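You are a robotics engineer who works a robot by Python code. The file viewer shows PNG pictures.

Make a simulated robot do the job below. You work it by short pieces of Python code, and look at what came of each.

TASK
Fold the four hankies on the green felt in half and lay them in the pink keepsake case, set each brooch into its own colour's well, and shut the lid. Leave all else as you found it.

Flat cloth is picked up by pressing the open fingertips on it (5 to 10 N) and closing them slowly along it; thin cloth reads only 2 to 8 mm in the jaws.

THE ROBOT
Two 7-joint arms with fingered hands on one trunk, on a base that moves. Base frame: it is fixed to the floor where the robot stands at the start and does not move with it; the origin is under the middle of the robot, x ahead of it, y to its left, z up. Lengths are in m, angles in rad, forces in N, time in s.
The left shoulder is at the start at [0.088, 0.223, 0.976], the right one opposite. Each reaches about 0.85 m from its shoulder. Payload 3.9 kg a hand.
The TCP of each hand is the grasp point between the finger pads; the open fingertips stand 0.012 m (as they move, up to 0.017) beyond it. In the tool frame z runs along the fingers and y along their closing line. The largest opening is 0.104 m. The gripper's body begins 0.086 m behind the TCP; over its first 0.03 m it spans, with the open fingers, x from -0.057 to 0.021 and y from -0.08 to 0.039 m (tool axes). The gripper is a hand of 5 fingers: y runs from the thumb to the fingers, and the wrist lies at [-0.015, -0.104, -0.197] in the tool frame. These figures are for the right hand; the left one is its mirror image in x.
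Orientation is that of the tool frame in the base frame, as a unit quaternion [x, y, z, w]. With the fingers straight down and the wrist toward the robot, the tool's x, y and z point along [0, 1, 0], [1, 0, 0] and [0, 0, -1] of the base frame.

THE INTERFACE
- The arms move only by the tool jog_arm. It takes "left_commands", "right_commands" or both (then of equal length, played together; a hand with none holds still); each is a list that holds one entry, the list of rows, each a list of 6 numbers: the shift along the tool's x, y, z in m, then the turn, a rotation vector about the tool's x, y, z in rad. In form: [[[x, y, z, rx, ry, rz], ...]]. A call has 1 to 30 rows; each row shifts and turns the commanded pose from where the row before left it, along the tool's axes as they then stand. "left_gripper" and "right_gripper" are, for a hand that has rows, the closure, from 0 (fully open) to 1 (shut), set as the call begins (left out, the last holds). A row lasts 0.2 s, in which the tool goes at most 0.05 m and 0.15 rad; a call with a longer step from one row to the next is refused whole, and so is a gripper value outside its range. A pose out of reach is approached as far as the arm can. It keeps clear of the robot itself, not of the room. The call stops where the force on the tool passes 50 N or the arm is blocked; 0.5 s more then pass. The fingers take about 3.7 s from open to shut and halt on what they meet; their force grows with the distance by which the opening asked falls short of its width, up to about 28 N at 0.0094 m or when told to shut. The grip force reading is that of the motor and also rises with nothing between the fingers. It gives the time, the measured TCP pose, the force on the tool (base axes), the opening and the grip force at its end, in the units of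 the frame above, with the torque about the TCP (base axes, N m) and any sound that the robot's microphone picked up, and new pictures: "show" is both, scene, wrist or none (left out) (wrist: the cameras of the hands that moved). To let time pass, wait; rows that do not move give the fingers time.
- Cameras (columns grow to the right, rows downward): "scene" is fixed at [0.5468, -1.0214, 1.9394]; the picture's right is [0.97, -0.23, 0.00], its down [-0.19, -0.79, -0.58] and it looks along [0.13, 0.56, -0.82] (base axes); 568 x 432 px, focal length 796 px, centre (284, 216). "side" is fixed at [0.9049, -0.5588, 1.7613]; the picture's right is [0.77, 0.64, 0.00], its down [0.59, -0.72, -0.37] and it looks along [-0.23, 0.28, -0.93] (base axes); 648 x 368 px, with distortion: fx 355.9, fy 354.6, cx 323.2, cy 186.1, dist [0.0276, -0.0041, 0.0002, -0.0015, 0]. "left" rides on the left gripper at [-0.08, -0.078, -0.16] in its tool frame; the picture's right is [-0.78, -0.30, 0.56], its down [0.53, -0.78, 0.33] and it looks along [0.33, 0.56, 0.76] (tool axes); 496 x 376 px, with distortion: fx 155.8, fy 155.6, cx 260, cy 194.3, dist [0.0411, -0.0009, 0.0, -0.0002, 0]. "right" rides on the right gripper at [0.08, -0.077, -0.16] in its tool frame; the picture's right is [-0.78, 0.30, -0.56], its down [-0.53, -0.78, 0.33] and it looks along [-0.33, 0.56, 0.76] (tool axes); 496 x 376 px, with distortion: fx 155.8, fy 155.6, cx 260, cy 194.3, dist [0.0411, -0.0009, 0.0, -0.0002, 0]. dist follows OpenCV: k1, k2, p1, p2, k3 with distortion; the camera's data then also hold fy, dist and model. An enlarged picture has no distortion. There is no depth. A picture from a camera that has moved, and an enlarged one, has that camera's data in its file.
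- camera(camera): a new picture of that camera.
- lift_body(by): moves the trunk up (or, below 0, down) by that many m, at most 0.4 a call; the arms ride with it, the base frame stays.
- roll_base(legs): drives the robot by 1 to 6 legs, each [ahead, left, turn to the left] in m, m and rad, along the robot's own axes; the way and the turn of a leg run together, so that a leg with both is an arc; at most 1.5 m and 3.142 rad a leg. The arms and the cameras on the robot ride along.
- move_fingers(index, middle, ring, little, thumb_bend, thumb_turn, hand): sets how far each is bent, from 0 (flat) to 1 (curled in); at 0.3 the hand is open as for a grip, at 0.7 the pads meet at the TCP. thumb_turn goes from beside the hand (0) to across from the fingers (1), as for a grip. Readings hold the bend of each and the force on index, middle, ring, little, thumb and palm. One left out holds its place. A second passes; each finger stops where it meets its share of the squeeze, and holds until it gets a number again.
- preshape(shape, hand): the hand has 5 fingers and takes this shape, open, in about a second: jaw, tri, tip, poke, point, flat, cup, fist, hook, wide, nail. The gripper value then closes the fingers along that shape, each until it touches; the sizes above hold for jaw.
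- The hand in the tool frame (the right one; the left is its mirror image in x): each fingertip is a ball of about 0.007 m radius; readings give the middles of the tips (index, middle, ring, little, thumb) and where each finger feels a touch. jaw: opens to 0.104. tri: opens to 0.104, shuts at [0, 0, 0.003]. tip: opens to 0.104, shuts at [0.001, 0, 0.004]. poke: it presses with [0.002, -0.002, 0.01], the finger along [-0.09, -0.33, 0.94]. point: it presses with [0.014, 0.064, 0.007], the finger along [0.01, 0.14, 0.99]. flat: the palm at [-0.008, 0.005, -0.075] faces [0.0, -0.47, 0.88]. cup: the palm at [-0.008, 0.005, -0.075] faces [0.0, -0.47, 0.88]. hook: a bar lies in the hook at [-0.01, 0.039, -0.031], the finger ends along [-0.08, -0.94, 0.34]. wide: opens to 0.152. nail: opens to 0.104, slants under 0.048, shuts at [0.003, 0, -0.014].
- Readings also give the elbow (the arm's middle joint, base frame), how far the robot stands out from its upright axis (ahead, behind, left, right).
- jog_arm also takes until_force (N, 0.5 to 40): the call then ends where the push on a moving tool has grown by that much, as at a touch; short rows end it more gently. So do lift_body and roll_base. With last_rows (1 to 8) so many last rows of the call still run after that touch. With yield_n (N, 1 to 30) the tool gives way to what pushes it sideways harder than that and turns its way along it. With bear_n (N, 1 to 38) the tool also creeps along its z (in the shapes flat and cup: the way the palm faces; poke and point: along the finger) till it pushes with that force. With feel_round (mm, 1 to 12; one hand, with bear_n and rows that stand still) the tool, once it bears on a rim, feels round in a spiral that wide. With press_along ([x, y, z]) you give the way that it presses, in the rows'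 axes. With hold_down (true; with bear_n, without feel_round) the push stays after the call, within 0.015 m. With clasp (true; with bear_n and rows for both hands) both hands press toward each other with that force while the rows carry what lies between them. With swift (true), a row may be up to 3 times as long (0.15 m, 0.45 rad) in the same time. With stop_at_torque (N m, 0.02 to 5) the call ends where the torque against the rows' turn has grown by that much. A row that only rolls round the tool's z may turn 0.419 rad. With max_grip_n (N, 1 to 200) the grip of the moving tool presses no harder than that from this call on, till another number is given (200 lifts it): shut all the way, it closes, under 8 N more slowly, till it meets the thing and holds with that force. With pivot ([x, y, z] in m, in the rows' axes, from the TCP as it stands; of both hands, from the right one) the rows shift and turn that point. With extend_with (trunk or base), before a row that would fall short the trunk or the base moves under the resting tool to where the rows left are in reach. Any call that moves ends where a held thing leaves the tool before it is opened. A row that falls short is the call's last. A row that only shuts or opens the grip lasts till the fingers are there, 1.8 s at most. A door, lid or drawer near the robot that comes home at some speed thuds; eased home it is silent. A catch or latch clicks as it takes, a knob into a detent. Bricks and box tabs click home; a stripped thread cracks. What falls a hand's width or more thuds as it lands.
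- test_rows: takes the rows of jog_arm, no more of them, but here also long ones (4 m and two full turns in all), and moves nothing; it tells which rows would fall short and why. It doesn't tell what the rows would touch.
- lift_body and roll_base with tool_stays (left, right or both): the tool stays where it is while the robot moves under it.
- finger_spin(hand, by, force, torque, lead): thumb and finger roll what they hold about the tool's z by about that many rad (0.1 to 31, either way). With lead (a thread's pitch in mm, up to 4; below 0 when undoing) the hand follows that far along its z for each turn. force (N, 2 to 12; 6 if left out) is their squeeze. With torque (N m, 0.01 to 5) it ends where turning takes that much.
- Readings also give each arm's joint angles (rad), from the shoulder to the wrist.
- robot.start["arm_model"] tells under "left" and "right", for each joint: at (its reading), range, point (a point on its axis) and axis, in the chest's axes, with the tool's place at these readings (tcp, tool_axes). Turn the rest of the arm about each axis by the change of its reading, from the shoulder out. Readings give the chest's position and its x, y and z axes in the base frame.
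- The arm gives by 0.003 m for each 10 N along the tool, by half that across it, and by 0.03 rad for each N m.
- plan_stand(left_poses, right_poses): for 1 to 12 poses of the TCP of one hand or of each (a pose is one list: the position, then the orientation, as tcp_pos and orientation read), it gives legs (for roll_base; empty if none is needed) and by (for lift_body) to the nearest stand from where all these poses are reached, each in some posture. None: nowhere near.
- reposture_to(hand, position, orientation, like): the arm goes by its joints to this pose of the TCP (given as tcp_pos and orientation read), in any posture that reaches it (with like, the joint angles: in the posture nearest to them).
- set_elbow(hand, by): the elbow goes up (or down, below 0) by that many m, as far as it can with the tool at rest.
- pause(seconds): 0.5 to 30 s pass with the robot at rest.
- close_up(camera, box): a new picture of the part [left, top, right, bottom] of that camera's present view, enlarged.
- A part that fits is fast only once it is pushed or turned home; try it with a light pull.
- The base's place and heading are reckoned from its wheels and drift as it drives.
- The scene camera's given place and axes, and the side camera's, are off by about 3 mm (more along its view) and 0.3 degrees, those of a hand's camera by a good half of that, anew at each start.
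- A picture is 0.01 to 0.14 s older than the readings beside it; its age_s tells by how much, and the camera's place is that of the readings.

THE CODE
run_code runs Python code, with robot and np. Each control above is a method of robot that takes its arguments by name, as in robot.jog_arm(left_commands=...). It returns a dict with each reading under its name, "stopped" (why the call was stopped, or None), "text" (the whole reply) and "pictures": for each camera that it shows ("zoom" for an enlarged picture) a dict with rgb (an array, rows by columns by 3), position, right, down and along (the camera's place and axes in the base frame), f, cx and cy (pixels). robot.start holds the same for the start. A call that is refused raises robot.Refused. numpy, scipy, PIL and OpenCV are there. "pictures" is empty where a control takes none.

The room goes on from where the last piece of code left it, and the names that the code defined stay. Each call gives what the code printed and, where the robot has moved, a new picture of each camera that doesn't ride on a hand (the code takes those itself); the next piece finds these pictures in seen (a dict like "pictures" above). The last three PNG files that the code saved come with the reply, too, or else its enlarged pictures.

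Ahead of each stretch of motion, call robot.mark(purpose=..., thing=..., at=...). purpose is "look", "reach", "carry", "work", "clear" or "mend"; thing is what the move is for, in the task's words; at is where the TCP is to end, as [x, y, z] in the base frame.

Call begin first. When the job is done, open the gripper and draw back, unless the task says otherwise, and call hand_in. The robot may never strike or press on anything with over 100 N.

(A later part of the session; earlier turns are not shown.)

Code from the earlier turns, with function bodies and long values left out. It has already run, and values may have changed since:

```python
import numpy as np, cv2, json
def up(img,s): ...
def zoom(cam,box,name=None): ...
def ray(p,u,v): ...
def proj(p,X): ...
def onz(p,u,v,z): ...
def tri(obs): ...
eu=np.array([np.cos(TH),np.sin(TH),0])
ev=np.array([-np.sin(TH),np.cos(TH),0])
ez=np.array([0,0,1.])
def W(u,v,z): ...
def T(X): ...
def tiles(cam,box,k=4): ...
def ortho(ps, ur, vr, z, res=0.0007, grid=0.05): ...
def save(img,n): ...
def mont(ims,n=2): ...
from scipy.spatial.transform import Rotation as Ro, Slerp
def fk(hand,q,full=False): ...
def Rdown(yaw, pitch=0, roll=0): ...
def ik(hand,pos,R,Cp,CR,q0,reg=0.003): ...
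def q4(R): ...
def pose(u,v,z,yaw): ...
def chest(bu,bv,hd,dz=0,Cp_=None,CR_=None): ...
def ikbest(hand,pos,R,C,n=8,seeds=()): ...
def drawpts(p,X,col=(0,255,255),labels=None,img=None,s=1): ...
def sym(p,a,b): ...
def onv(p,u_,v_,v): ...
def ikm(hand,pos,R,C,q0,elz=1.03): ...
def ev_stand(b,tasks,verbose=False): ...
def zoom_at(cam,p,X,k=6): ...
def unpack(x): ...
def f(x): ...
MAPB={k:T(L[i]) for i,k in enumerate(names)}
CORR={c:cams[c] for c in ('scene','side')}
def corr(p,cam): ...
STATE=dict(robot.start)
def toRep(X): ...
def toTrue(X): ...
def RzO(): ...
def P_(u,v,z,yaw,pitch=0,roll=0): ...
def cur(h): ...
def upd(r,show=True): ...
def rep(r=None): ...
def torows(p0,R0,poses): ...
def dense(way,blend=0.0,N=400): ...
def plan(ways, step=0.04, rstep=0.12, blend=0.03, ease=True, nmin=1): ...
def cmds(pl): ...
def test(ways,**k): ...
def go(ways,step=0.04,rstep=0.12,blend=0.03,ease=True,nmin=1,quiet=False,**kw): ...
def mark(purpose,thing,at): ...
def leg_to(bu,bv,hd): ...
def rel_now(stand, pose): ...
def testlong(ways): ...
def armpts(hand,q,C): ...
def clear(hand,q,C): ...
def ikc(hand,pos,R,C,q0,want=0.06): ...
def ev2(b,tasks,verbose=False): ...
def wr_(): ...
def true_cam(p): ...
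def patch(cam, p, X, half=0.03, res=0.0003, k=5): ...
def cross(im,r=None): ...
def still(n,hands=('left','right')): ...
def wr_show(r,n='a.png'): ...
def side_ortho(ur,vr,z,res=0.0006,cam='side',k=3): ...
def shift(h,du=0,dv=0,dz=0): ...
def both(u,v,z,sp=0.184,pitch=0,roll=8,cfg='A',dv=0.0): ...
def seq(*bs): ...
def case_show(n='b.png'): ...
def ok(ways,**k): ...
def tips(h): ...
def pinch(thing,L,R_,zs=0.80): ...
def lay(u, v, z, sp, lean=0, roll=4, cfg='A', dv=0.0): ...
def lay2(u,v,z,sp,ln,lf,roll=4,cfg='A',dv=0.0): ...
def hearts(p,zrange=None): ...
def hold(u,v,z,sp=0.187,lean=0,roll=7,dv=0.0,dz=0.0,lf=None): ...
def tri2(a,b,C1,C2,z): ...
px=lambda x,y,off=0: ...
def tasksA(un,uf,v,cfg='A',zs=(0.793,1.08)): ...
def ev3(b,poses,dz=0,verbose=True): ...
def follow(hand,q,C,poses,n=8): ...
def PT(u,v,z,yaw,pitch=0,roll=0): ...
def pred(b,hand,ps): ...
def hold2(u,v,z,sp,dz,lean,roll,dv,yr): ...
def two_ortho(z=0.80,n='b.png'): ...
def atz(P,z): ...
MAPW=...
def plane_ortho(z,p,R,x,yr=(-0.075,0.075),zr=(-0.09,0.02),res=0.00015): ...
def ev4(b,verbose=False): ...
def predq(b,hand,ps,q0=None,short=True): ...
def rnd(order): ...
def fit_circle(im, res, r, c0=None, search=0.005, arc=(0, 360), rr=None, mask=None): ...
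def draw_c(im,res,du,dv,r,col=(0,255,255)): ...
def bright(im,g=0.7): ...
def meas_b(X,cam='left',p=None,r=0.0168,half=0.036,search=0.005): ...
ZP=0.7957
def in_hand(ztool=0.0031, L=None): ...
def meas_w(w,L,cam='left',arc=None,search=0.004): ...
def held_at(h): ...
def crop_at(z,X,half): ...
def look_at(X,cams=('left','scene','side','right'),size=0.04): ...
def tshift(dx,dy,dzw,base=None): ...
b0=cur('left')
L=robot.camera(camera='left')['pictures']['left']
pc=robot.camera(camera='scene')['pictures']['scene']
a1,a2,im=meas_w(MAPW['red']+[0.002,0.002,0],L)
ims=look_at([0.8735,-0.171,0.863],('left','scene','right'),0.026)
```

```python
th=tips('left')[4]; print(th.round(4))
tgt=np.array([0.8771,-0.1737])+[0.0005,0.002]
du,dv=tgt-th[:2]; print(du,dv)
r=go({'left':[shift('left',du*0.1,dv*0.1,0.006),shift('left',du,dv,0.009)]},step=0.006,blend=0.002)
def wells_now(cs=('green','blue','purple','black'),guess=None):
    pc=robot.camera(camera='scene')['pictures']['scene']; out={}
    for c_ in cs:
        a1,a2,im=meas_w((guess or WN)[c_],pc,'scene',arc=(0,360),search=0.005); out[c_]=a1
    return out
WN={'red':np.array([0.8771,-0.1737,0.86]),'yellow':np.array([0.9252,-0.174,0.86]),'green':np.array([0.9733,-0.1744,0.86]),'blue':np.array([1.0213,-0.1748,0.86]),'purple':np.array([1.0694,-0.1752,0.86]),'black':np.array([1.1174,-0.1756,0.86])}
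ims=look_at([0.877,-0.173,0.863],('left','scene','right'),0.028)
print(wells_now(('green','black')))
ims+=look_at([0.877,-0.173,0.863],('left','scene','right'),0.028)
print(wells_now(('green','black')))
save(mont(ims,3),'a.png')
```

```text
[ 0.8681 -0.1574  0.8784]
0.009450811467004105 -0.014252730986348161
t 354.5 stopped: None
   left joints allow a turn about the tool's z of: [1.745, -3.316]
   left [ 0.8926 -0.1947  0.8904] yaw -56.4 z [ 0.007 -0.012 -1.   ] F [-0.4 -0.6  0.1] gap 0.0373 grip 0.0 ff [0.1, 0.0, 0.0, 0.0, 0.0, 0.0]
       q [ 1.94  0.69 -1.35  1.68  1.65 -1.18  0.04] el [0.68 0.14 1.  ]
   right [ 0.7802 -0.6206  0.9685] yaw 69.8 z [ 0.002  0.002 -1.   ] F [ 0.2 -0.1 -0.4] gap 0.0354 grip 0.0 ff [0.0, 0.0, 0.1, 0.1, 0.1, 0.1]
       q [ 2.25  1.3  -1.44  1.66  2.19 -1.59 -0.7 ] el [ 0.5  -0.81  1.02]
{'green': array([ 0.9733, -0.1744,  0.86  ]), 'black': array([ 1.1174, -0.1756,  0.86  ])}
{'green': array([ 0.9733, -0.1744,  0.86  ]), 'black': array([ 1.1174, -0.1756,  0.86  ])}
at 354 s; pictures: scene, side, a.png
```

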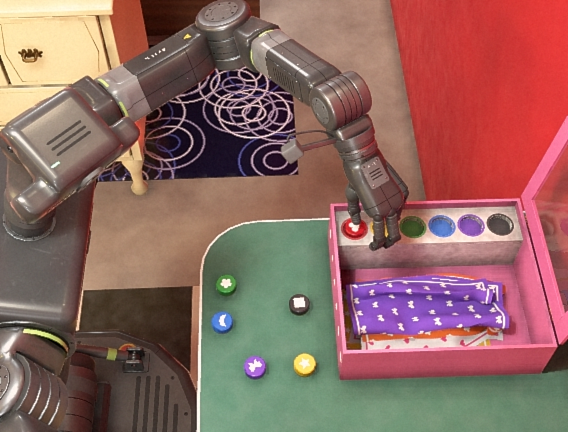

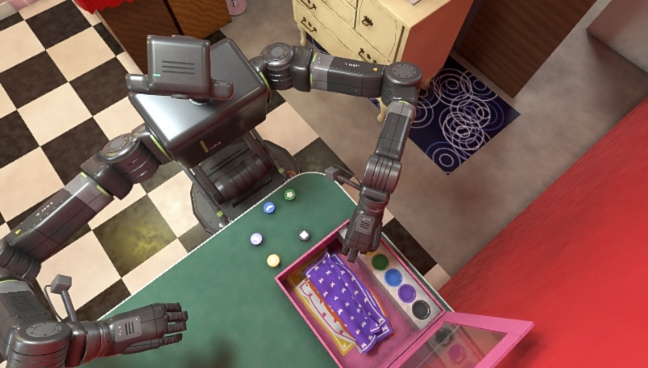

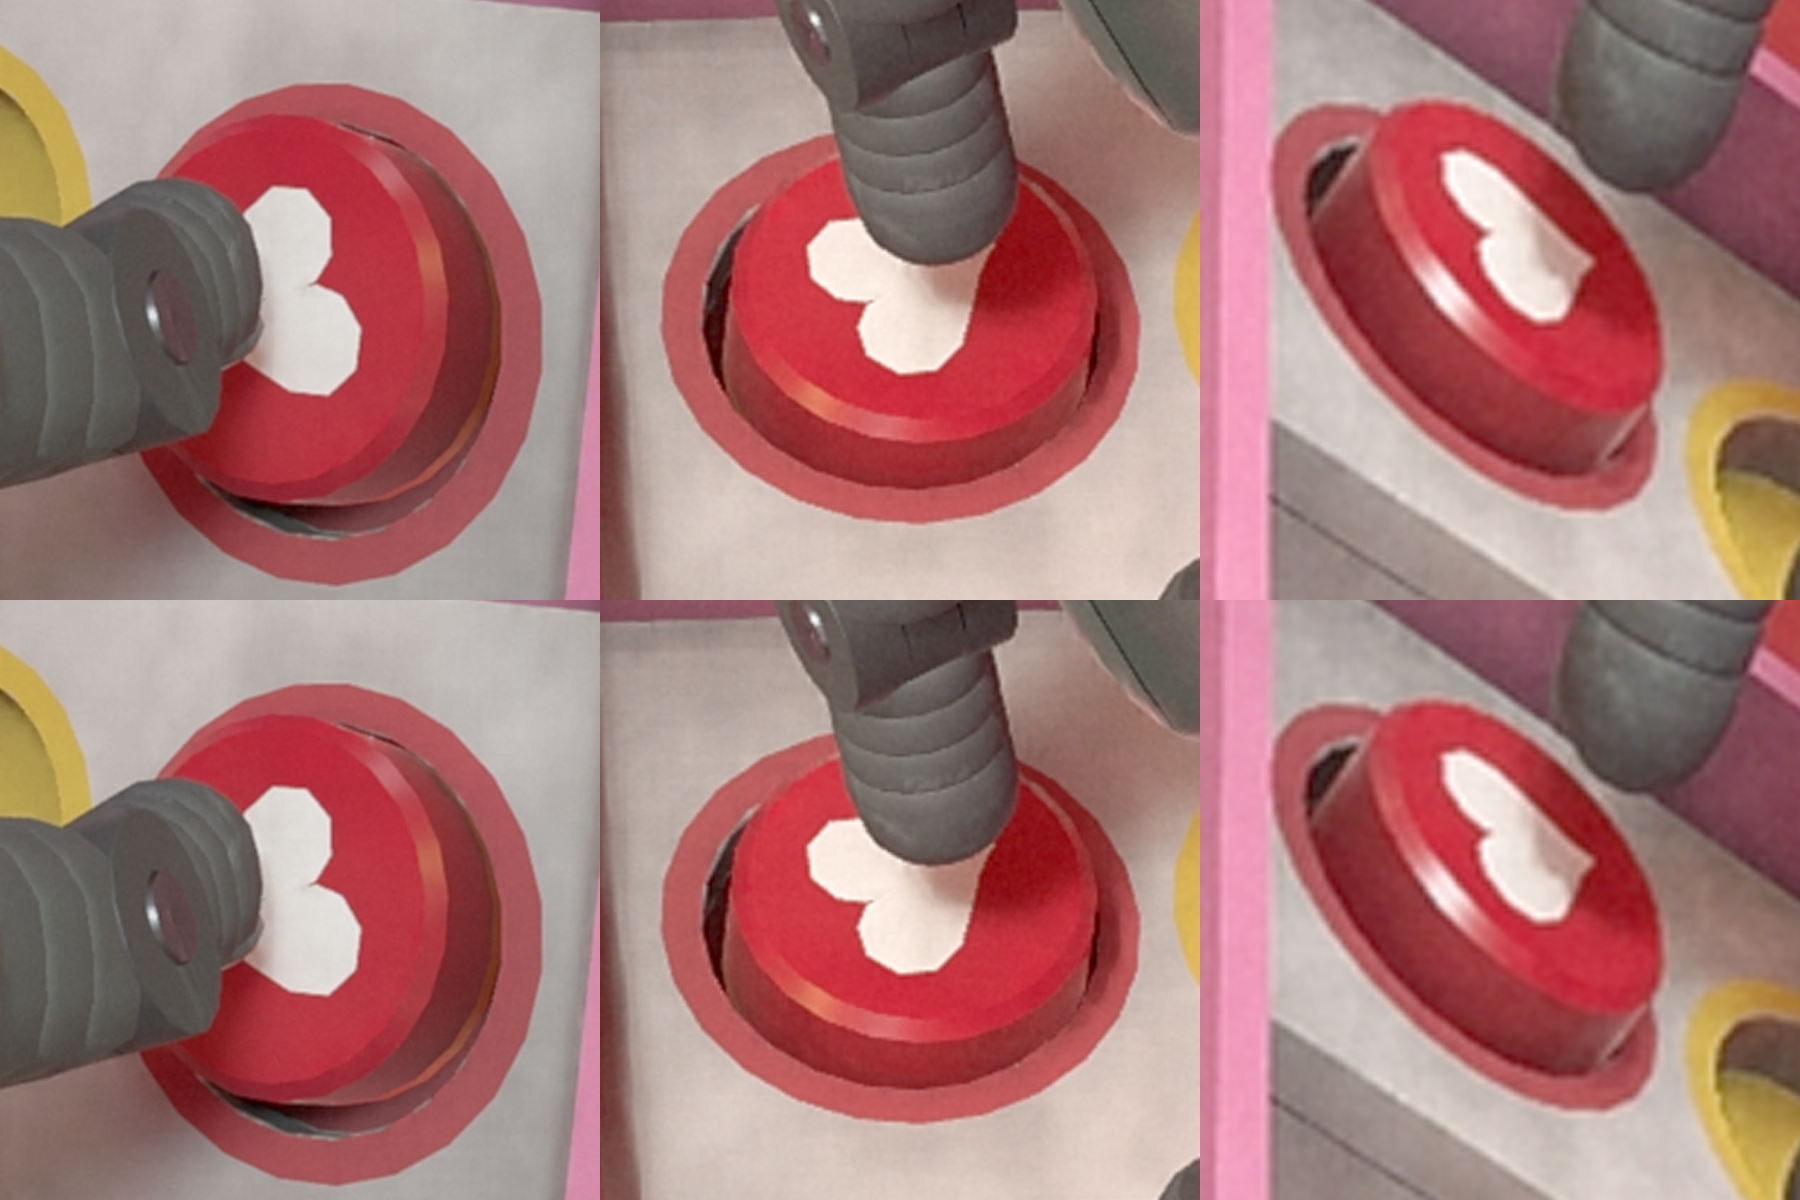

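```python
ims=look_at(MAPB['yellow']-[0,0,0.006],('right',),0.026)+look_at(MAPB['purple']-[0,0,0.006],('right',),0.026)+look_at(MAPB['black']-[0,0,0.006],('left',),0.026)
ims+=look_at(WN['green'],('right','side','scene'),0.028)
save(mont(ims,3),'a.png')
```

```text
at 354 s; pictures: a.png
```

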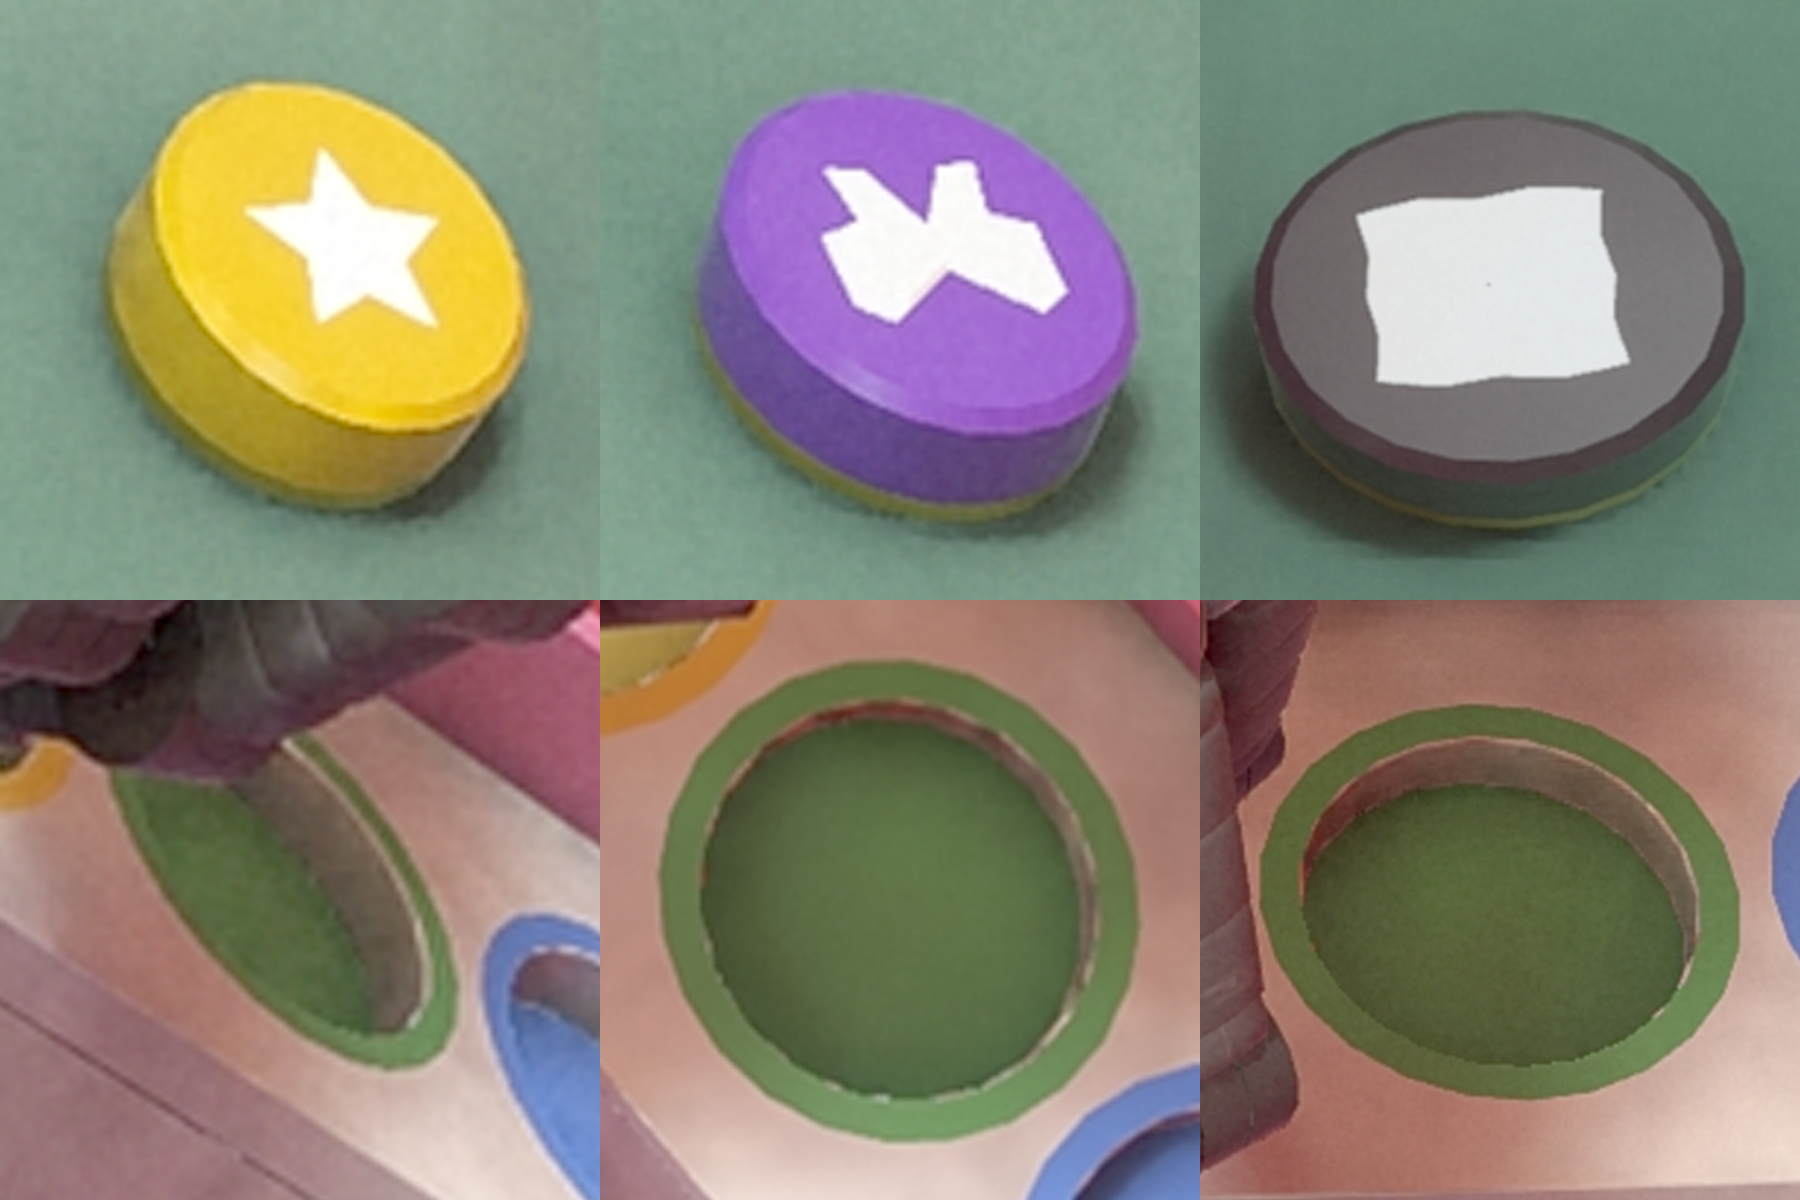

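```python
from scipy.optimize import minimize
def zpic(cam,X,k=6):
    p=robot.camera(camera=cam)['pictures'][cam]; Xw=W(*X)
    return corr(zoom_at(cam,p,Xw,k),cam) if cam in CORR else true_cam(zoom_at(cam,p,toRep(Xw),k))
def WW(P): return P[:,0:1]*eu+P[:,1:2]*ev+P[:,2:3]*ez
def circ(c,r,h,tilt=(0,0),a=None):
    a=np.radians(np.arange(0,360,4.)) if a is None else a
    R=Ro.from_rotvec([tilt[0],tilt[1],0]).as_matrix()
    return np.asarray(c)+np.stack([r*np.cos(a),r*np.sin(a),np.full(a.size,h)],1)@R.T
def grads(z):
    if 'gx' not in z:
        g=cv2.GaussianBlur(bright(z['rgb']).astype(np.float32),(0,0),0.8); z['gx']=cv2.Sobel(g,cv2.CV_32F,1,0); z['gy']=cv2.Sobel(g,cv2.CV_32F,0,1)
    return z['gx'],z['gy']
def escore(z,P,sh=(0,0)):
    uv=proj(z,WW(P))[0]+sh; t=np.gradient(uv,axis=0); n=np.stack([t[:,1],-t[:,0]],1); n/=np.linalg.norm(n,axis=1)[:,None]
    gx,gy=grads(z); x=uv[:,0].astype(np.float32)[None]; y=uv[:,1].astype(np.float32)[None]
    G=cv2.remap(gx,x,y,cv2.INTER_LINEAR)[0]*n[:,:1]+cv2.remap(gy,x,y,cv2.INTER_LINEAR)[0]*n[:,1:]
    return np.sum(np.sqrt(np.linalg.norm(G,axis=1)))
def ring_shift(z,c,r=0.0222,rg=14):
    P=circ(c,r,0); best=max(((escore(z,P,(i,j)),i,j) for i in np.arange(-rg,rg+.1,1) for j in np.arange(-rg,rg+.1,1)))
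    best=max(((escore(z,P,(i,j)),i,j) for i in np.arange(best[1]-1,best[1]+1.1,.2) for j in np.arange(best[2]-1,best[2]+1.1,.2)))
    return np.array(best[1:])
def overlay(z,X,curves,sh=(0,0),size=0.028):
    Xw=W(*X); half=size*z['f']/proj(z,Xw)[1][0]; c=proj(z,Xw)[0][0]
    im=bright(crop_at(z,Xw,half))
    for P,col in curves:
        for q in (proj(z,WW(P))[0]+sh-c)*300/half+300: cv2.circle(im,(int(q[0]*16),int(q[1]*16)),14,col,-1,cv2.LINE_AA,4)
    return im
wr=WN['red']
ZZ={cam:zpic(cam,wr) for cam in ('left','scene','right')}
SH={cam:ring_shift(ZZ[cam],wr,rg=18) for cam in ZZ}; print(SH)
def near_arc(z,c,half=80):
    cc=T(z['position']); a=np.arctan2(cc[1]-c[1],cc[0]-c[0]); return a+np.radians(np.arange(-half,half,4.))
def bscore(x):
    c=wr+np.array(x[:3])*0.001; t=np.radians(x[3:5]); s=0
    for cam,z in ZZ.items():
        s+=escore(z,circ(c,0.0155,0,t),SH[cam])+escore(z,circ(c,0.017,-0.0014,t),SH[cam])
    return -s
best=None
for h in (8,10):
    for tx,ty in ((6,8),(9,6),(4,4)):
        o=minimize(bscore,[0.8,-1,h,tx,ty],method='Nelder-Mead',options=dict(initial_simplex=np.array([0.8,-1,h,tx,ty])+np.vstack([np.zeros(5),np.diag([.7,.7,.7,3,3])]),xatol=0.02,fatol=0.1))
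        print(o.x.round(2),round(o.fun)); best=o if best is None or o.fun<best.fun else best
x=best.x; c=wr+x[:3]*0.001; t=np.radians(x[3:5])
cur_=[(circ(wr,0.0222,0),(0,255,255)),(circ(wr,0.0185,0),(0,255,255)),(circ(c,0.0155,0,t),(0,255,0)),(circ(c,0.017,-0.0014,t),(0,255,0)),(circ(c,0.017,-0.0106,t),(255,255,0))]
save(np.hstack([overlay(ZZ[cam],wr+[0,0,0.003],cur_,SH[cam]) for cam in ZZ]),'a.png')
```

```text
{'left': array([ 0.2, 12.6]), 'scene': array([ 0.2, -0.2]), 'right': array([-2.4, -4.4])}
[ 0.41 -0.99  9.29  3.76  1.53] -5025
[ 0.42 -1.01  9.28  3.57  1.43] -5026
[ 0.72 -1.13  8.63 -0.41 -0.29] -5788
[ 1.76 -3.01 10.67  2.32 11.57] -4535
[ 0.69 -1.15  8.68 -0.46 -0.26] -5788
[ 0.44 -0.98  9.25  3.74  1.45] -5026
at 354 s; pictures: a.png
```

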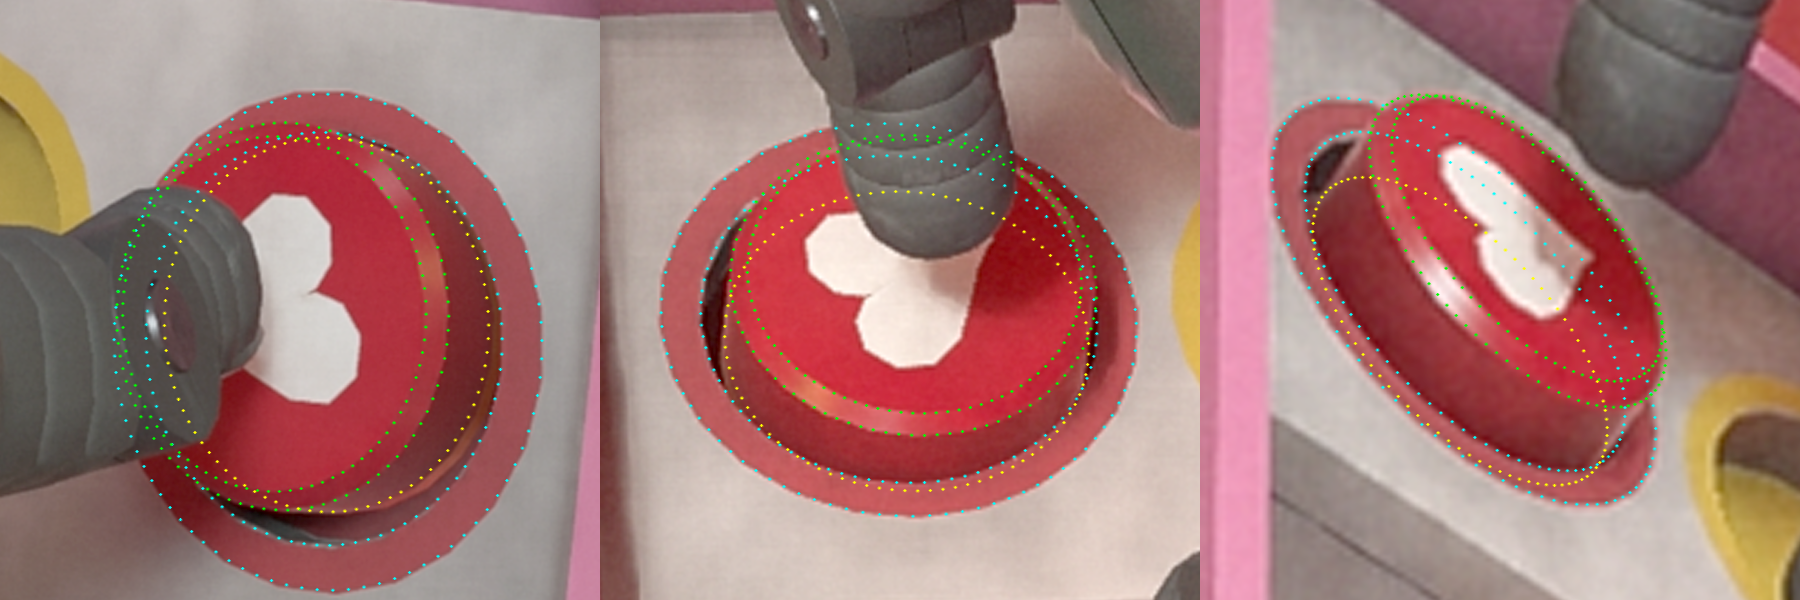

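```python
# depth of the well floor
wg=WN['blue']; zs_={cam:zpic(cam,wg) for cam in ('scene','right')}
ims=[]
for cam,z in zs_.items():
    sh=ring_shift(z,wg); a=near_arc(z,wg,60)+np.pi
    sc_=[(round(escore(z,circ(wg,r,-h*0.001,a=a),sh)),h,r) for h in np.arange(3,10,0.25) for r in (0.0178,0.018,0.0183)]
    b_=max(sc_); print(cam,sh,b_)
    ims.append(overlay(z,wg,[(circ(wg,0.0222,0),(0,255,255)),(circ(wg,b_[2],-b_[1]*0.001,a=a),(255,255,0))],sh))
# the height of a brooch on the felt
for c_,cam in (('purple','right'),('blue','scene'),('black','left'),('blue','right')):
    b=MAPB[c_]; z=zpic(cam,b)
    P1,P2=circ(b,0.0155,0),circ(b,0.017,-0.0014)
    _,i,j=max((escore(z,P1,(i,j))+escore(z,P2,(i,j)),i,j) for i in np.arange(-16,16.1,.7) for j in np.arange(-16,16.1,.7))
    a=near_arc(z,b,60); s=np.array([escore(z,circ(b,0.017,-h*0.001,a=a),(i,j)) for h in np.arange(6,16,0.25)])
    pk=[(np.arange(6,16,0.25)[k],round(s[k])) for k in range(1,len(s)-1) if s[k]>s[k-1] and s[k]>s[k+1]]; print(c_,cam,i,j,pk)
    ims.append(overlay(z,b-[0,0,0.005],[(P1,(0,255,0)),(P2,(0,255,0)),(circ(b,0.017,-0.0106,a=a),(255,255,0)),(circ(b,0.017,-0.014,a=a),(255,0,0))],(i,j)))
save(mont(ims,3),'a.png')
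```

```text
scene [-0. -0.] (345, np.float64(7.0), 0.018)
right [-2.6 -6.2] (351, np.float64(7.25), 0.0183)
purple right 4.999999999999979 -2.000000000000014 [(np.float64(7.0), 97), (np.float64(12.25), 368), (np.float64(15.25), 283)]
blue scene -1.300000000000015 -2.7000000000000135 [(np.float64(12.0), 395), (np.float64(14.5), 264)]
black left -4.100000000000012 4.299999999999979 [(np.float64(11.5), 236), (np.float64(14.25), 240)]
blue right 0.799999999999983 -1.300000000000015 [(np.float64(7.5), 105), (np.float64(12.0), 422), (np.float64(14.75), 309)]
at 354 s; pictures: a.png
```

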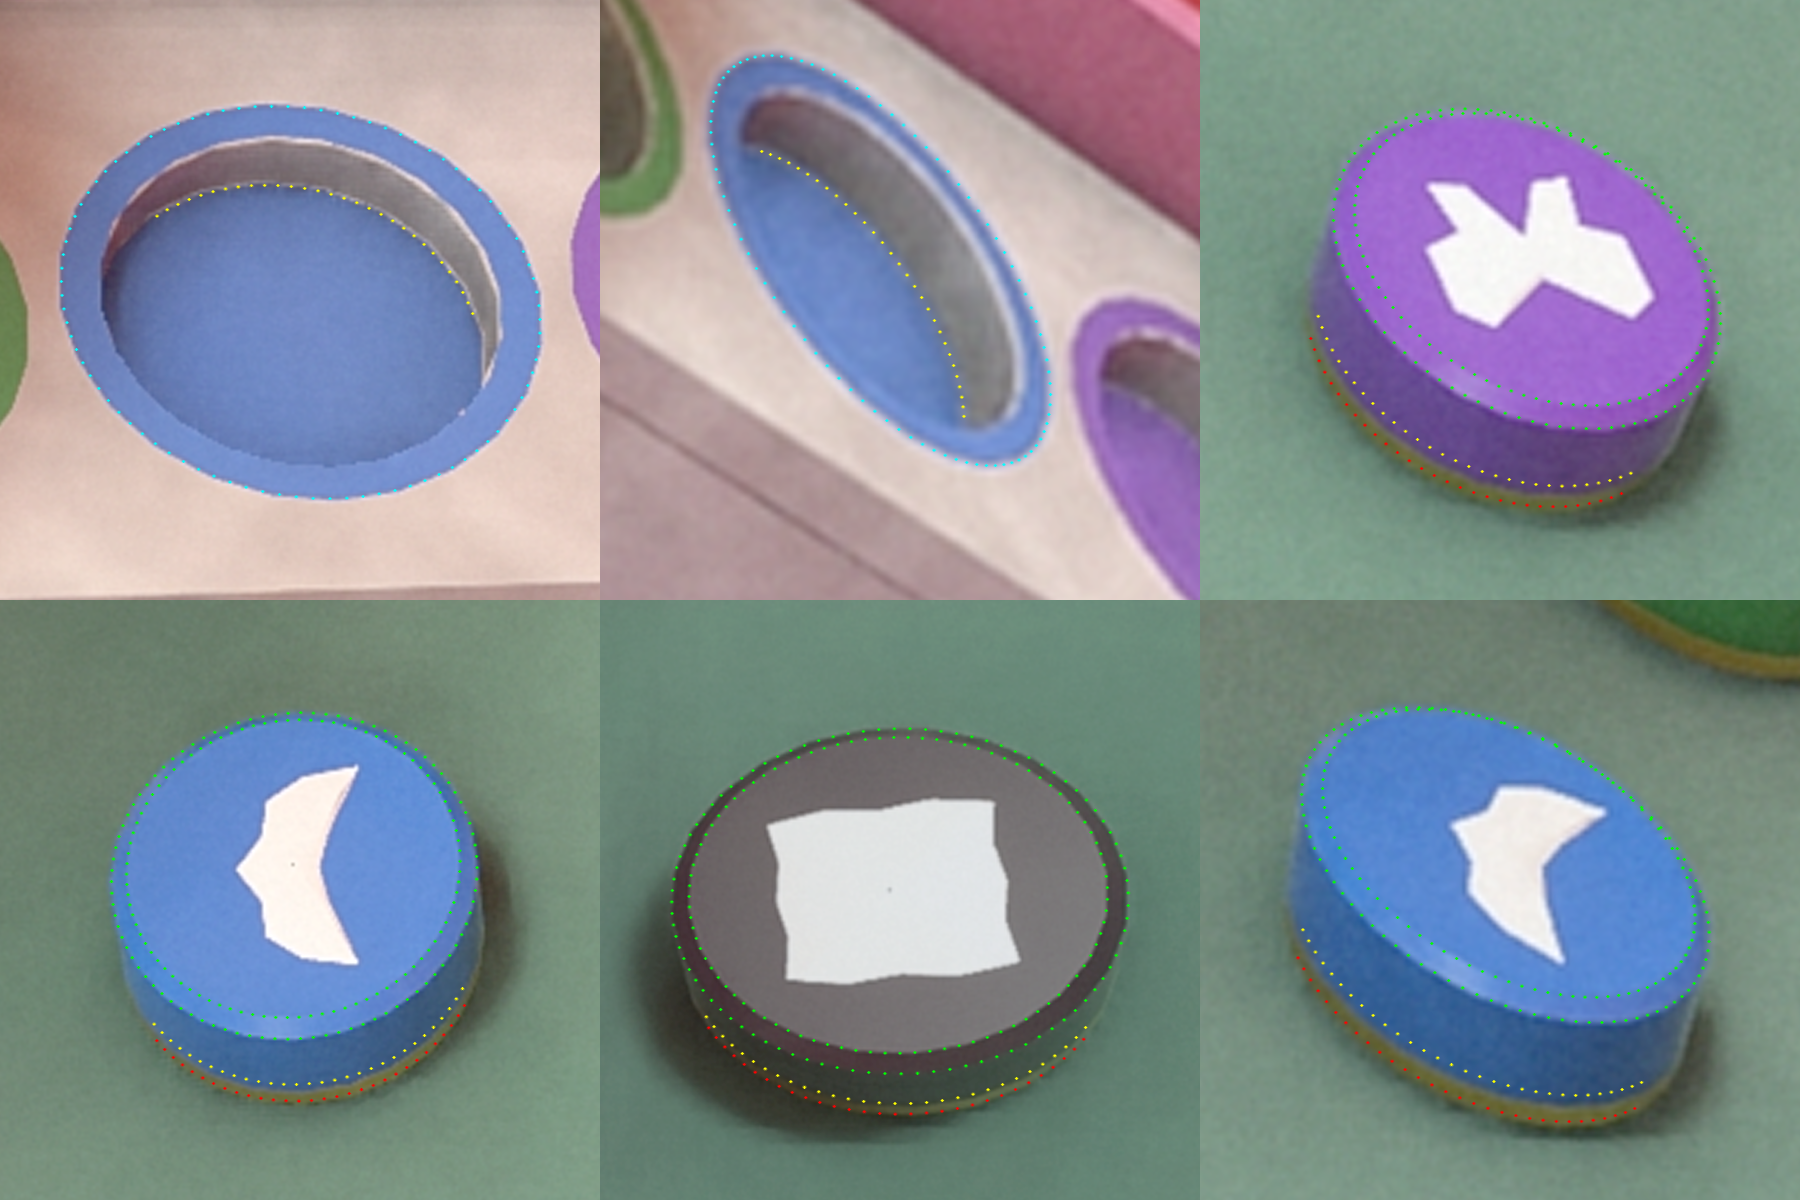

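```python
b=MAPB['yellow']
ways={'left':[P_(0.882,-0.215,0.91,-63,-1),P_(0.795,-0.355,0.91,-102,-1,4),P_(b[0]-0.001,b[1],0.87,-110,-1,5),P_(b[0],b[1],0.819,-110,-1,5)]}
if ok(ways,blend=0.02):
    mark('reach','yellow brooch',P_(b[0],b[1],ZP,-110)[0])
    r=go(ways,blend=0.02,left_gripper=0.5)
    print(tips('left').round(4))
    X,im=meas_b(b-[0,0,0.0006]); print(X.round(4))
    ims=look_at([0.82,-0.39,0.87],('scene','right'),0.06)
    save(np.hstack([cv2.resize(im,(600,600))]+ims),'a.png')
```

```text
t 357.0 stopped: None
   left joints allow a turn about the tool's z of: [2.094, -3.316]
   left [ 0.7854 -0.3792  0.8192] yaw -109.8 z [ 0.075 -0.046 -0.996] F [ 0.2 -0.2  0.5] gap 0.0485 grip 0.1 ff [0.1, 0.1, 0.0, 0.0, 0.1, 0.1]
       q [ 1.76  0.24 -1.35  1.6   1.8  -1.18 -0.63] el [0.73 0.01 0.96]
   right [ 0.78   -0.6205  0.9687] yaw 69.8 z [ 0.002  0.002 -1.   ] F [0.3 0.1 0.1] gap 0.0354 grip 0.1 ff [0.0, 0.0, 0.0, 0.0, 0.1, 0.0]
       q [ 2.24  1.3  -1.44  1.66  2.19 -1.59 -0.7 ] el [ 0.5  -0.81  1.02]
[[ 0.7668 -0.4066  0.8155]
 [ 0.7813 -0.4135  0.8163]
 [ 0.8069 -0.3788  0.8767]
 [ 0.8173 -0.3815  0.8836]
 [ 0.7956 -0.3481  0.8164]]
[ 0.7872 -0.3785  0.7932]
at 357 s; pictures: scene, side, a.png
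```

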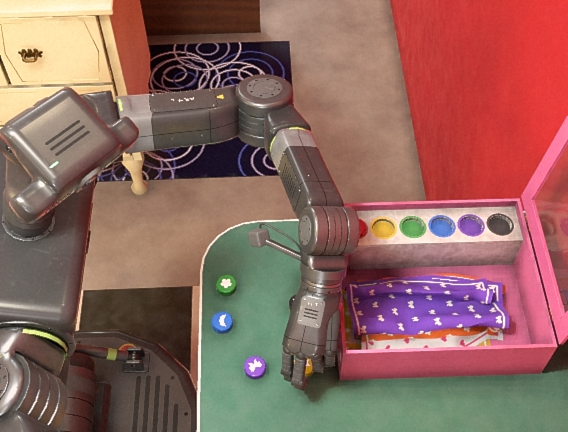

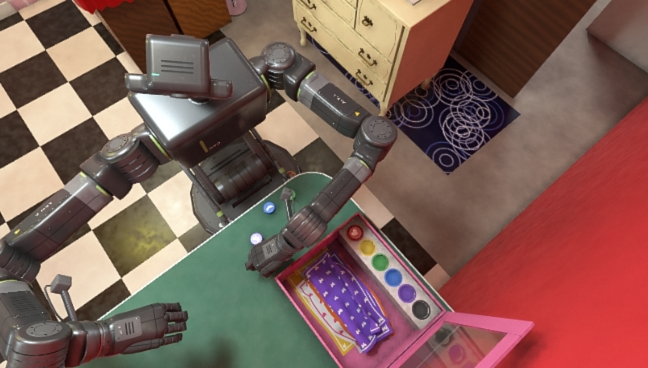

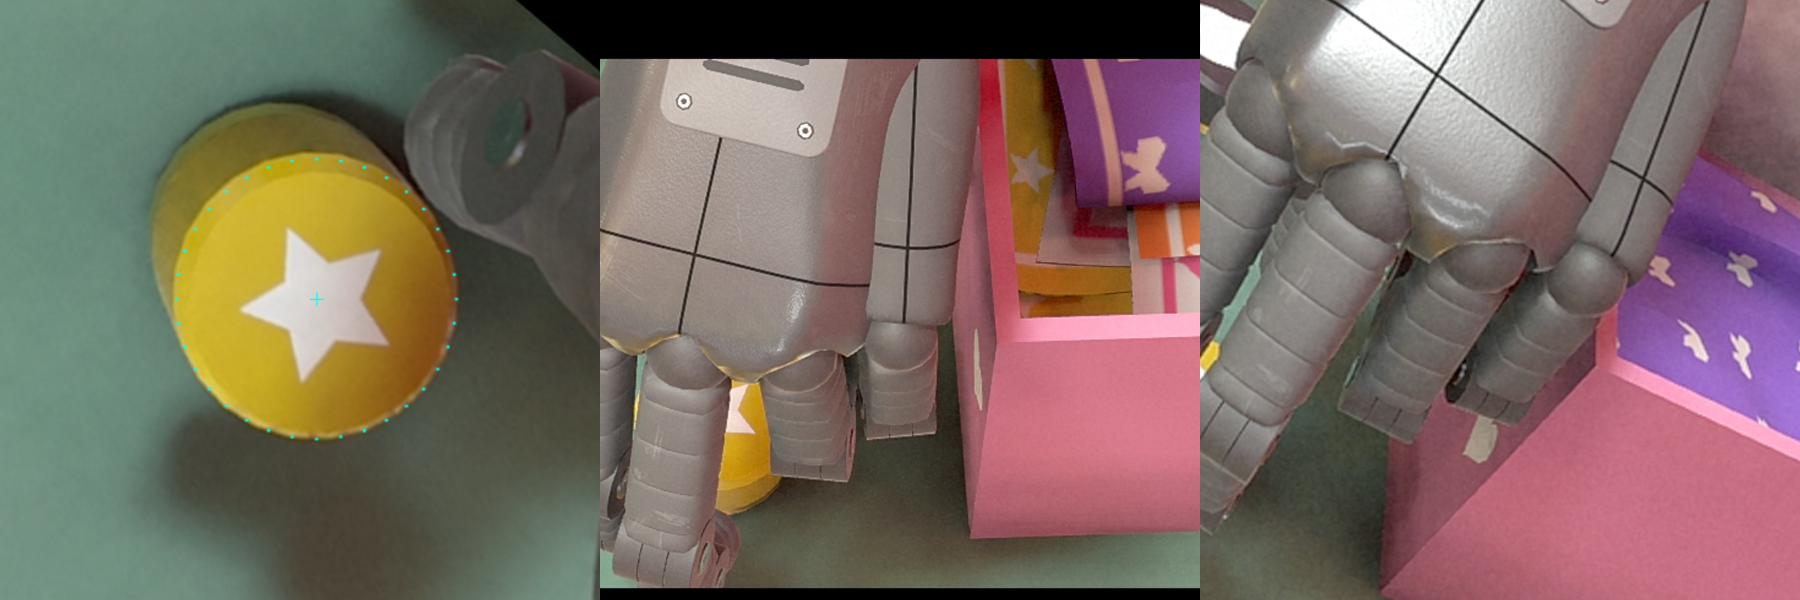

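```python
HOFF=np.array([-0.0004,0.0026,0])
def grip_b(X,yaw,roll=0):
    r=go({'left':[P_(X[0],X[1],ZP,yaw,-1,roll)]},step=0.012,quiet=True)
    print('down',T(toTrue(cur('left')[0])).round(4),STATE['left_ft_force'],STATE['left_finger forces'])
    r=upd(robot.jog_arm(**still(1,('left',)),left_gripper=1.0,max_grip_n=6),False)
    print('grip',STATE['left_finger_gap'],STATE['left_finger forces'],STATE['left_touch'])
    return 0.025<STATE['left_finger_gap']<0.033 and min(STATE['left_finger forces'][i] for i in (0,1,4))>1
def in_hand2(L=None):
    # brooch's chamfer circle, level in the room, 1.5 mm under the TCP
    L=L or robot.camera(camera='left')['pictures']['left']; p,R=cur('left'); pt=T(toTrue(p))
    X,im=meas_b(pt-[0,0,0.0015],'left',L,r=0.0168)
    return X,R.T@(toRep(W(*X))-p),im
def over_well(c,h,yaw,roll,z,off=HOFF):
    R=P_(0,0,0,yaw,-1,roll)[1]; d_=T(RzO().T@R@h); w=WN[c]+off
    return P_(w[0]-d_[0],w[1]-d_[1],z,yaw,-1,roll)
def check_over(c):
    L=robot.camera(camera='left')['pictures']['left']
    X,h,im1=in_hand2(L); w1,w2,imw=meas_w(WN[c]+HOFF,L)
    print('held',X.round(4),h.round(4),'well',w1.round(4),w2.round(4),'diff mm',((w1-X)[:2]*1000).round(1))
    return (w1-X)[:2],[im1,imw]
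if grip_b((0.788,-0.377),-110,5):
    X,h,im0=in_hand2(); print(X.round(4),h.round(4)); h=h+[-0.0009,-0.0007,0]
    p=T(toTrue(cur('left')[0]))
    ways={'left':[P_(p[0]-0.003,p[1],0.87,-110,-1,5),P_(0.80,-0.35,0.915,-103,-1,5),over_well('yellow',h,-58,5,0.915),over_well('yellow',h,-56,5,0.886)]}
    if ok(ways,blend=0.02):
        mark('carry','yellow brooch',over_well('yellow',h,-56,5,0.873)[0])
        r=go(ways,step=0.035,blend=0.02)
        dd,ims=check_over('yellow')
        save(np.hstack([im0]+ims+[cv2.resize(look_at(WN['yellow']+[0,0,0.01],('scene',),0.04)[0],(480,480))]),'a.png')
```

```text
down [ 0.7887 -0.3764  0.7947] [0.0, -0.4, 0.7] [0.0, 0.1, 0.1, 0.0, 0.1, 0.0]
grip 0.0278 [2.8, 1.9, 0.1, 0.0, 4.7, 0.0] [[-0.0079, 0.0169, 0.0045], [0.0051, 0.0165, 0.0027], None, None, [-0.0012, -0.0163, 0.0033]]
[ 0.7871 -0.3795  0.7935] [-0.0007  0.0035  0.0015]
t 362.9 stopped: None
   left joints allow a turn about the tool's z of: [1.571, -3.316]
   left [ 0.9233 -0.1674  0.8855] yaw -55.7 z [ 0.082  0.036 -0.996] F [ 0.1 -0.3  0.3] gap 0.0277 grip 6.7 ff [3.5, 1.9, 0.0, 0.1, 5.5, 0.0]
       q [ 1.93  0.7  -1.36  1.63  1.59 -1.17 -0.04] el [0.67 0.15 1.  ]
   right [ 0.7802 -0.6208  0.9685] yaw 69.8 z [ 0.002  0.002 -1.   ] F [ 0.   0.  -0.1] gap 0.0354 grip 0.0 ff [0.1, 0.0, 0.0, 0.1, 0.0, 0.0]
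       q [ 2.25  1.3  -1.44  1.66  2.19 -1.59 -0.7 ] el [ 0.5  -0.81  1.02]
held [ 0.9231 -0.1713  0.884 ] [-0.0025  0.0031  0.0013] well [ 0.925  -0.1708  0.86  ] [ 0.9248 -0.1708  0.86  ] diff mm [1.9 0.5]
at 363 s; pictures: scene, side, a.png
```

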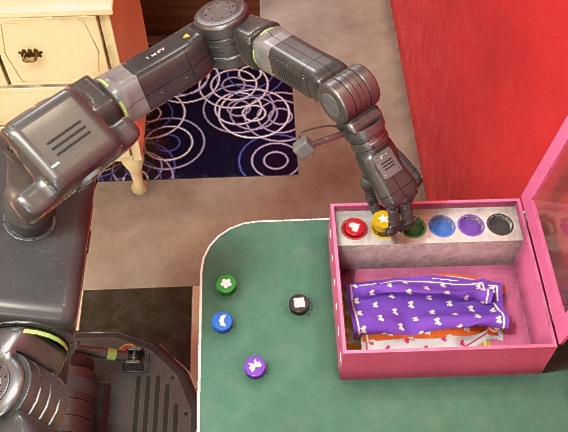

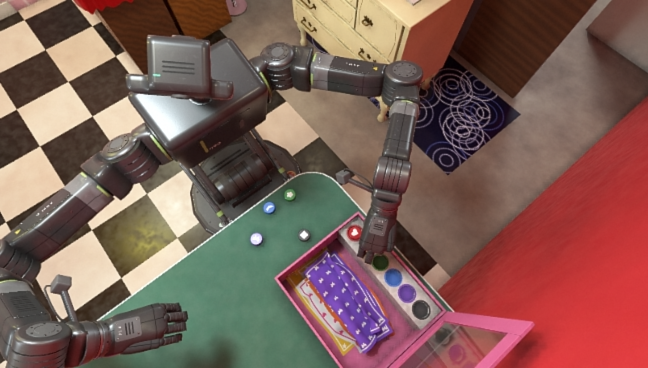

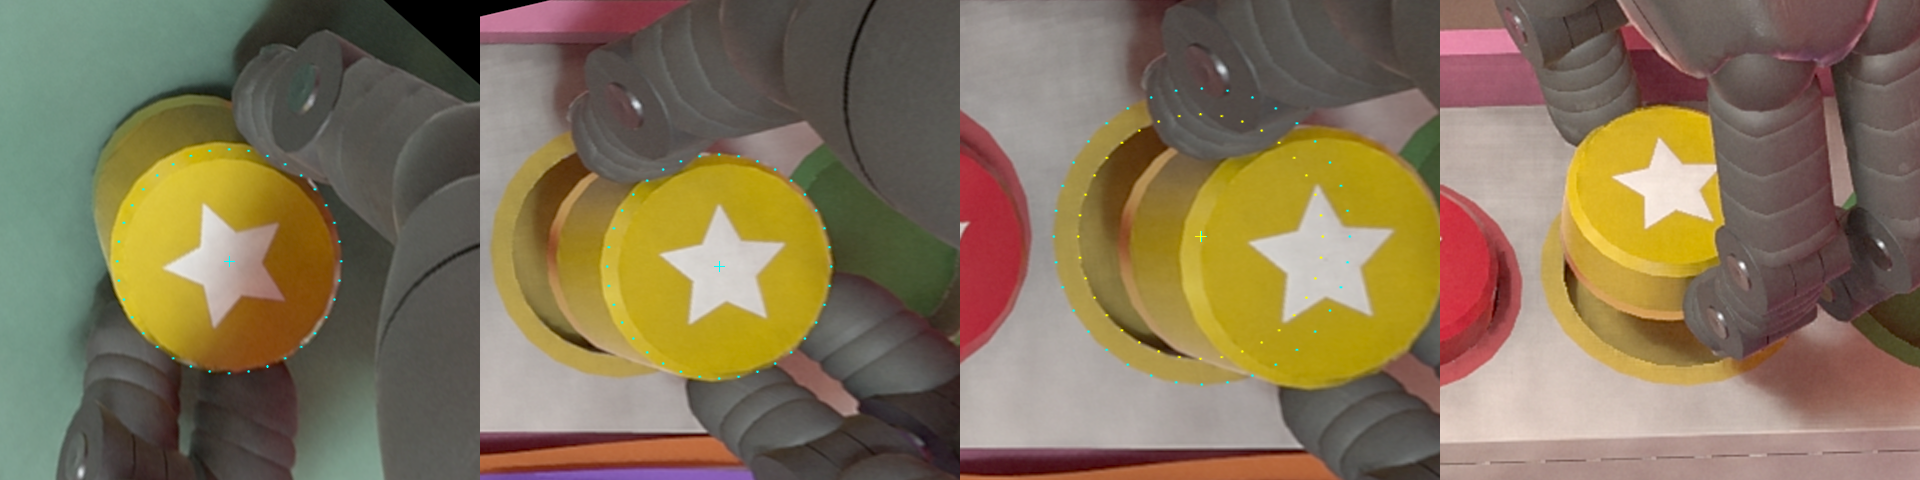

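```python
def fit_b(c,h0,cams=('left','scene'),x0=(0,0),show=True):
    wr=WN[c]; ZZ={cam:zpic(cam,wr+[0,0,h0*0.0005],5 if cam=='left' else 6) for cam in cams}
    SH={cam:ring_shift(ZZ[cam],wr,rg=18 if cam!='scene' else 6) for cam in ZZ}
    def sc(x):
        c_=wr+np.array(x[:3])*0.001; t=np.radians(x[3:5]); s=0
        for cam,z in ZZ.items():
            a=near_arc(z,c_,70)
            s+=escore(z,circ(c_,0.0155,0,t),SH[cam])+escore(z,circ(c_,0.017,-0.0014,t),SH[cam])
            if h0>12: s+=escore(z,circ(c_,0.017,-0.012,t,a),SH[cam])
        return -s
    G=sorted((sc([x0[0]+i,x0[1]+j,h0+k,0,0]),x0[0]+i,x0[1]+j,h0+k) for i in np.arange(-4,4.1,0.8) for j in np.arange(-4,4.1,0.8) for k in np.arange(-3,3.1,1.0))
    best=None
    for g in G[:4]:
        s0=np.array([g[1],g[2],g[3],0,0.]); o=minimize(sc,s0,method='Nelder-Mead',options=dict(initial_simplex=s0+np.vstack([np.zeros(5),np.diag([.4,.4,.4,1.5,1.5])]),xatol=0.03,fatol=0.2))
        best=o if best is None or o.fun<best.fun else best
    x=best.x; c_=wr+x[:3]*0.001; t=np.radians(x[3:5]); print(c,'du,dv,top mm, tilt',x.round(1),{k:v.round(1) for k,v in SH.items()})
    cv=[(circ(wr,0.0222,0),(0,255,255)),(circ(c_,0.0155,0,t),(255,0,255)),(circ(c_,0.017,-0.0014,t),(255,0,255))]
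    return x,[overlay(ZZ[cam],wr+[0,0,h0*0.0005],cv+[(circ(c_,0.017,-0.012,t,near_arc(ZZ[cam],c_,70)),(0,0,255))],SH[cam],0.034) for cam in ZZ]
x,ims=fit_b('yellow',25); save(np.hstack(ims),'a.png')
```

```text
yellow du,dv,top mm, tilt [-3.3 -0.3 26.8  0.9 -1.3] {'left': array([-0.4, 12.2]), 'scene': array([-0. ,  0.2])}
at 363 s; pictures: a.png
```

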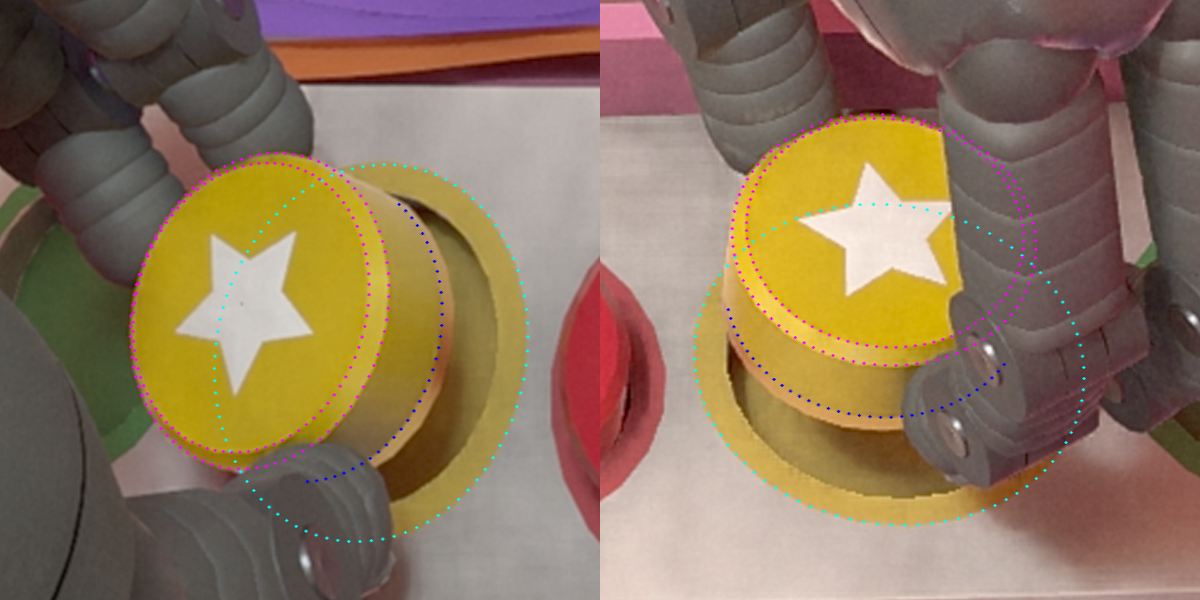

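```python
def lower_in(c,x,zt=0.8727):
    t=np.radians(x[3:5]); du=-(x[0]-12*t[1])*0.001; dv=-(x[1]+12*t[0])*0.001
    p=T(toTrue(cur('left')[0])); f0=np.array(STATE['left_ft_force'])
    r=go({'left':[shift('left',du,dv,0.880-p[2]),shift('left',du,dv,zt-p[2])]},step=0.005,blend=0.002,quiet=True)
    df=np.array(STATE['left_ft_force'])-f0
    print('lowered',T(toTrue(cur('left')[0])).round(4),df.round(1),STATE['left_finger forces'])
    x2,ims=fit_b(c,x[2]-(p[2]-zt)*1000)
    return (np.hypot(x2[0],x2[1])<1.5 and x2[2]<15.3 and np.linalg.norm(df)<2.0),ims
def release(c):
    mark('clear',c+' brooch',shift('left',0,0,0.04)[0])
    r=upd(robot.jog_arm(**still(1,('left',)),left_gripper=0.63),False)
    print('open',STATE['left_finger_gap'],STATE['left_ft_force'],STATE['left_finger forces'])
    return fit_b(c,9)
good,ims=lower_in('yellow',x)
if good:
    x3,ims2=release('yellow'); ims+=ims2
save(mont(ims,2),'a.png')
```

```text
lowered [ 0.9267 -0.1671  0.8728] [ 0.3 -0.1  0.7] [4.2, 2.2, 0.1, 0.0, 5.9, 0.0]
yellow du,dv,top mm, tilt [ 0.3  0.1 14.   1.2 -1.3] {'left': array([-0.4, 12.2]), 'scene': array([-0.2, -0. ])}
open 0.0376 [0.2, -0.3, 0.8] [0.0, 0.1, 0.1, 0.0, 0.0, 0.0]
yellow du,dv,top mm, tilt [ 0.5  0.9  8.6 -0.9  0.5] {'left': array([-2.2, 10.4]), 'scene': array([1. , 1.2])}
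at 366 s; pictures: scene, side, a.png
```

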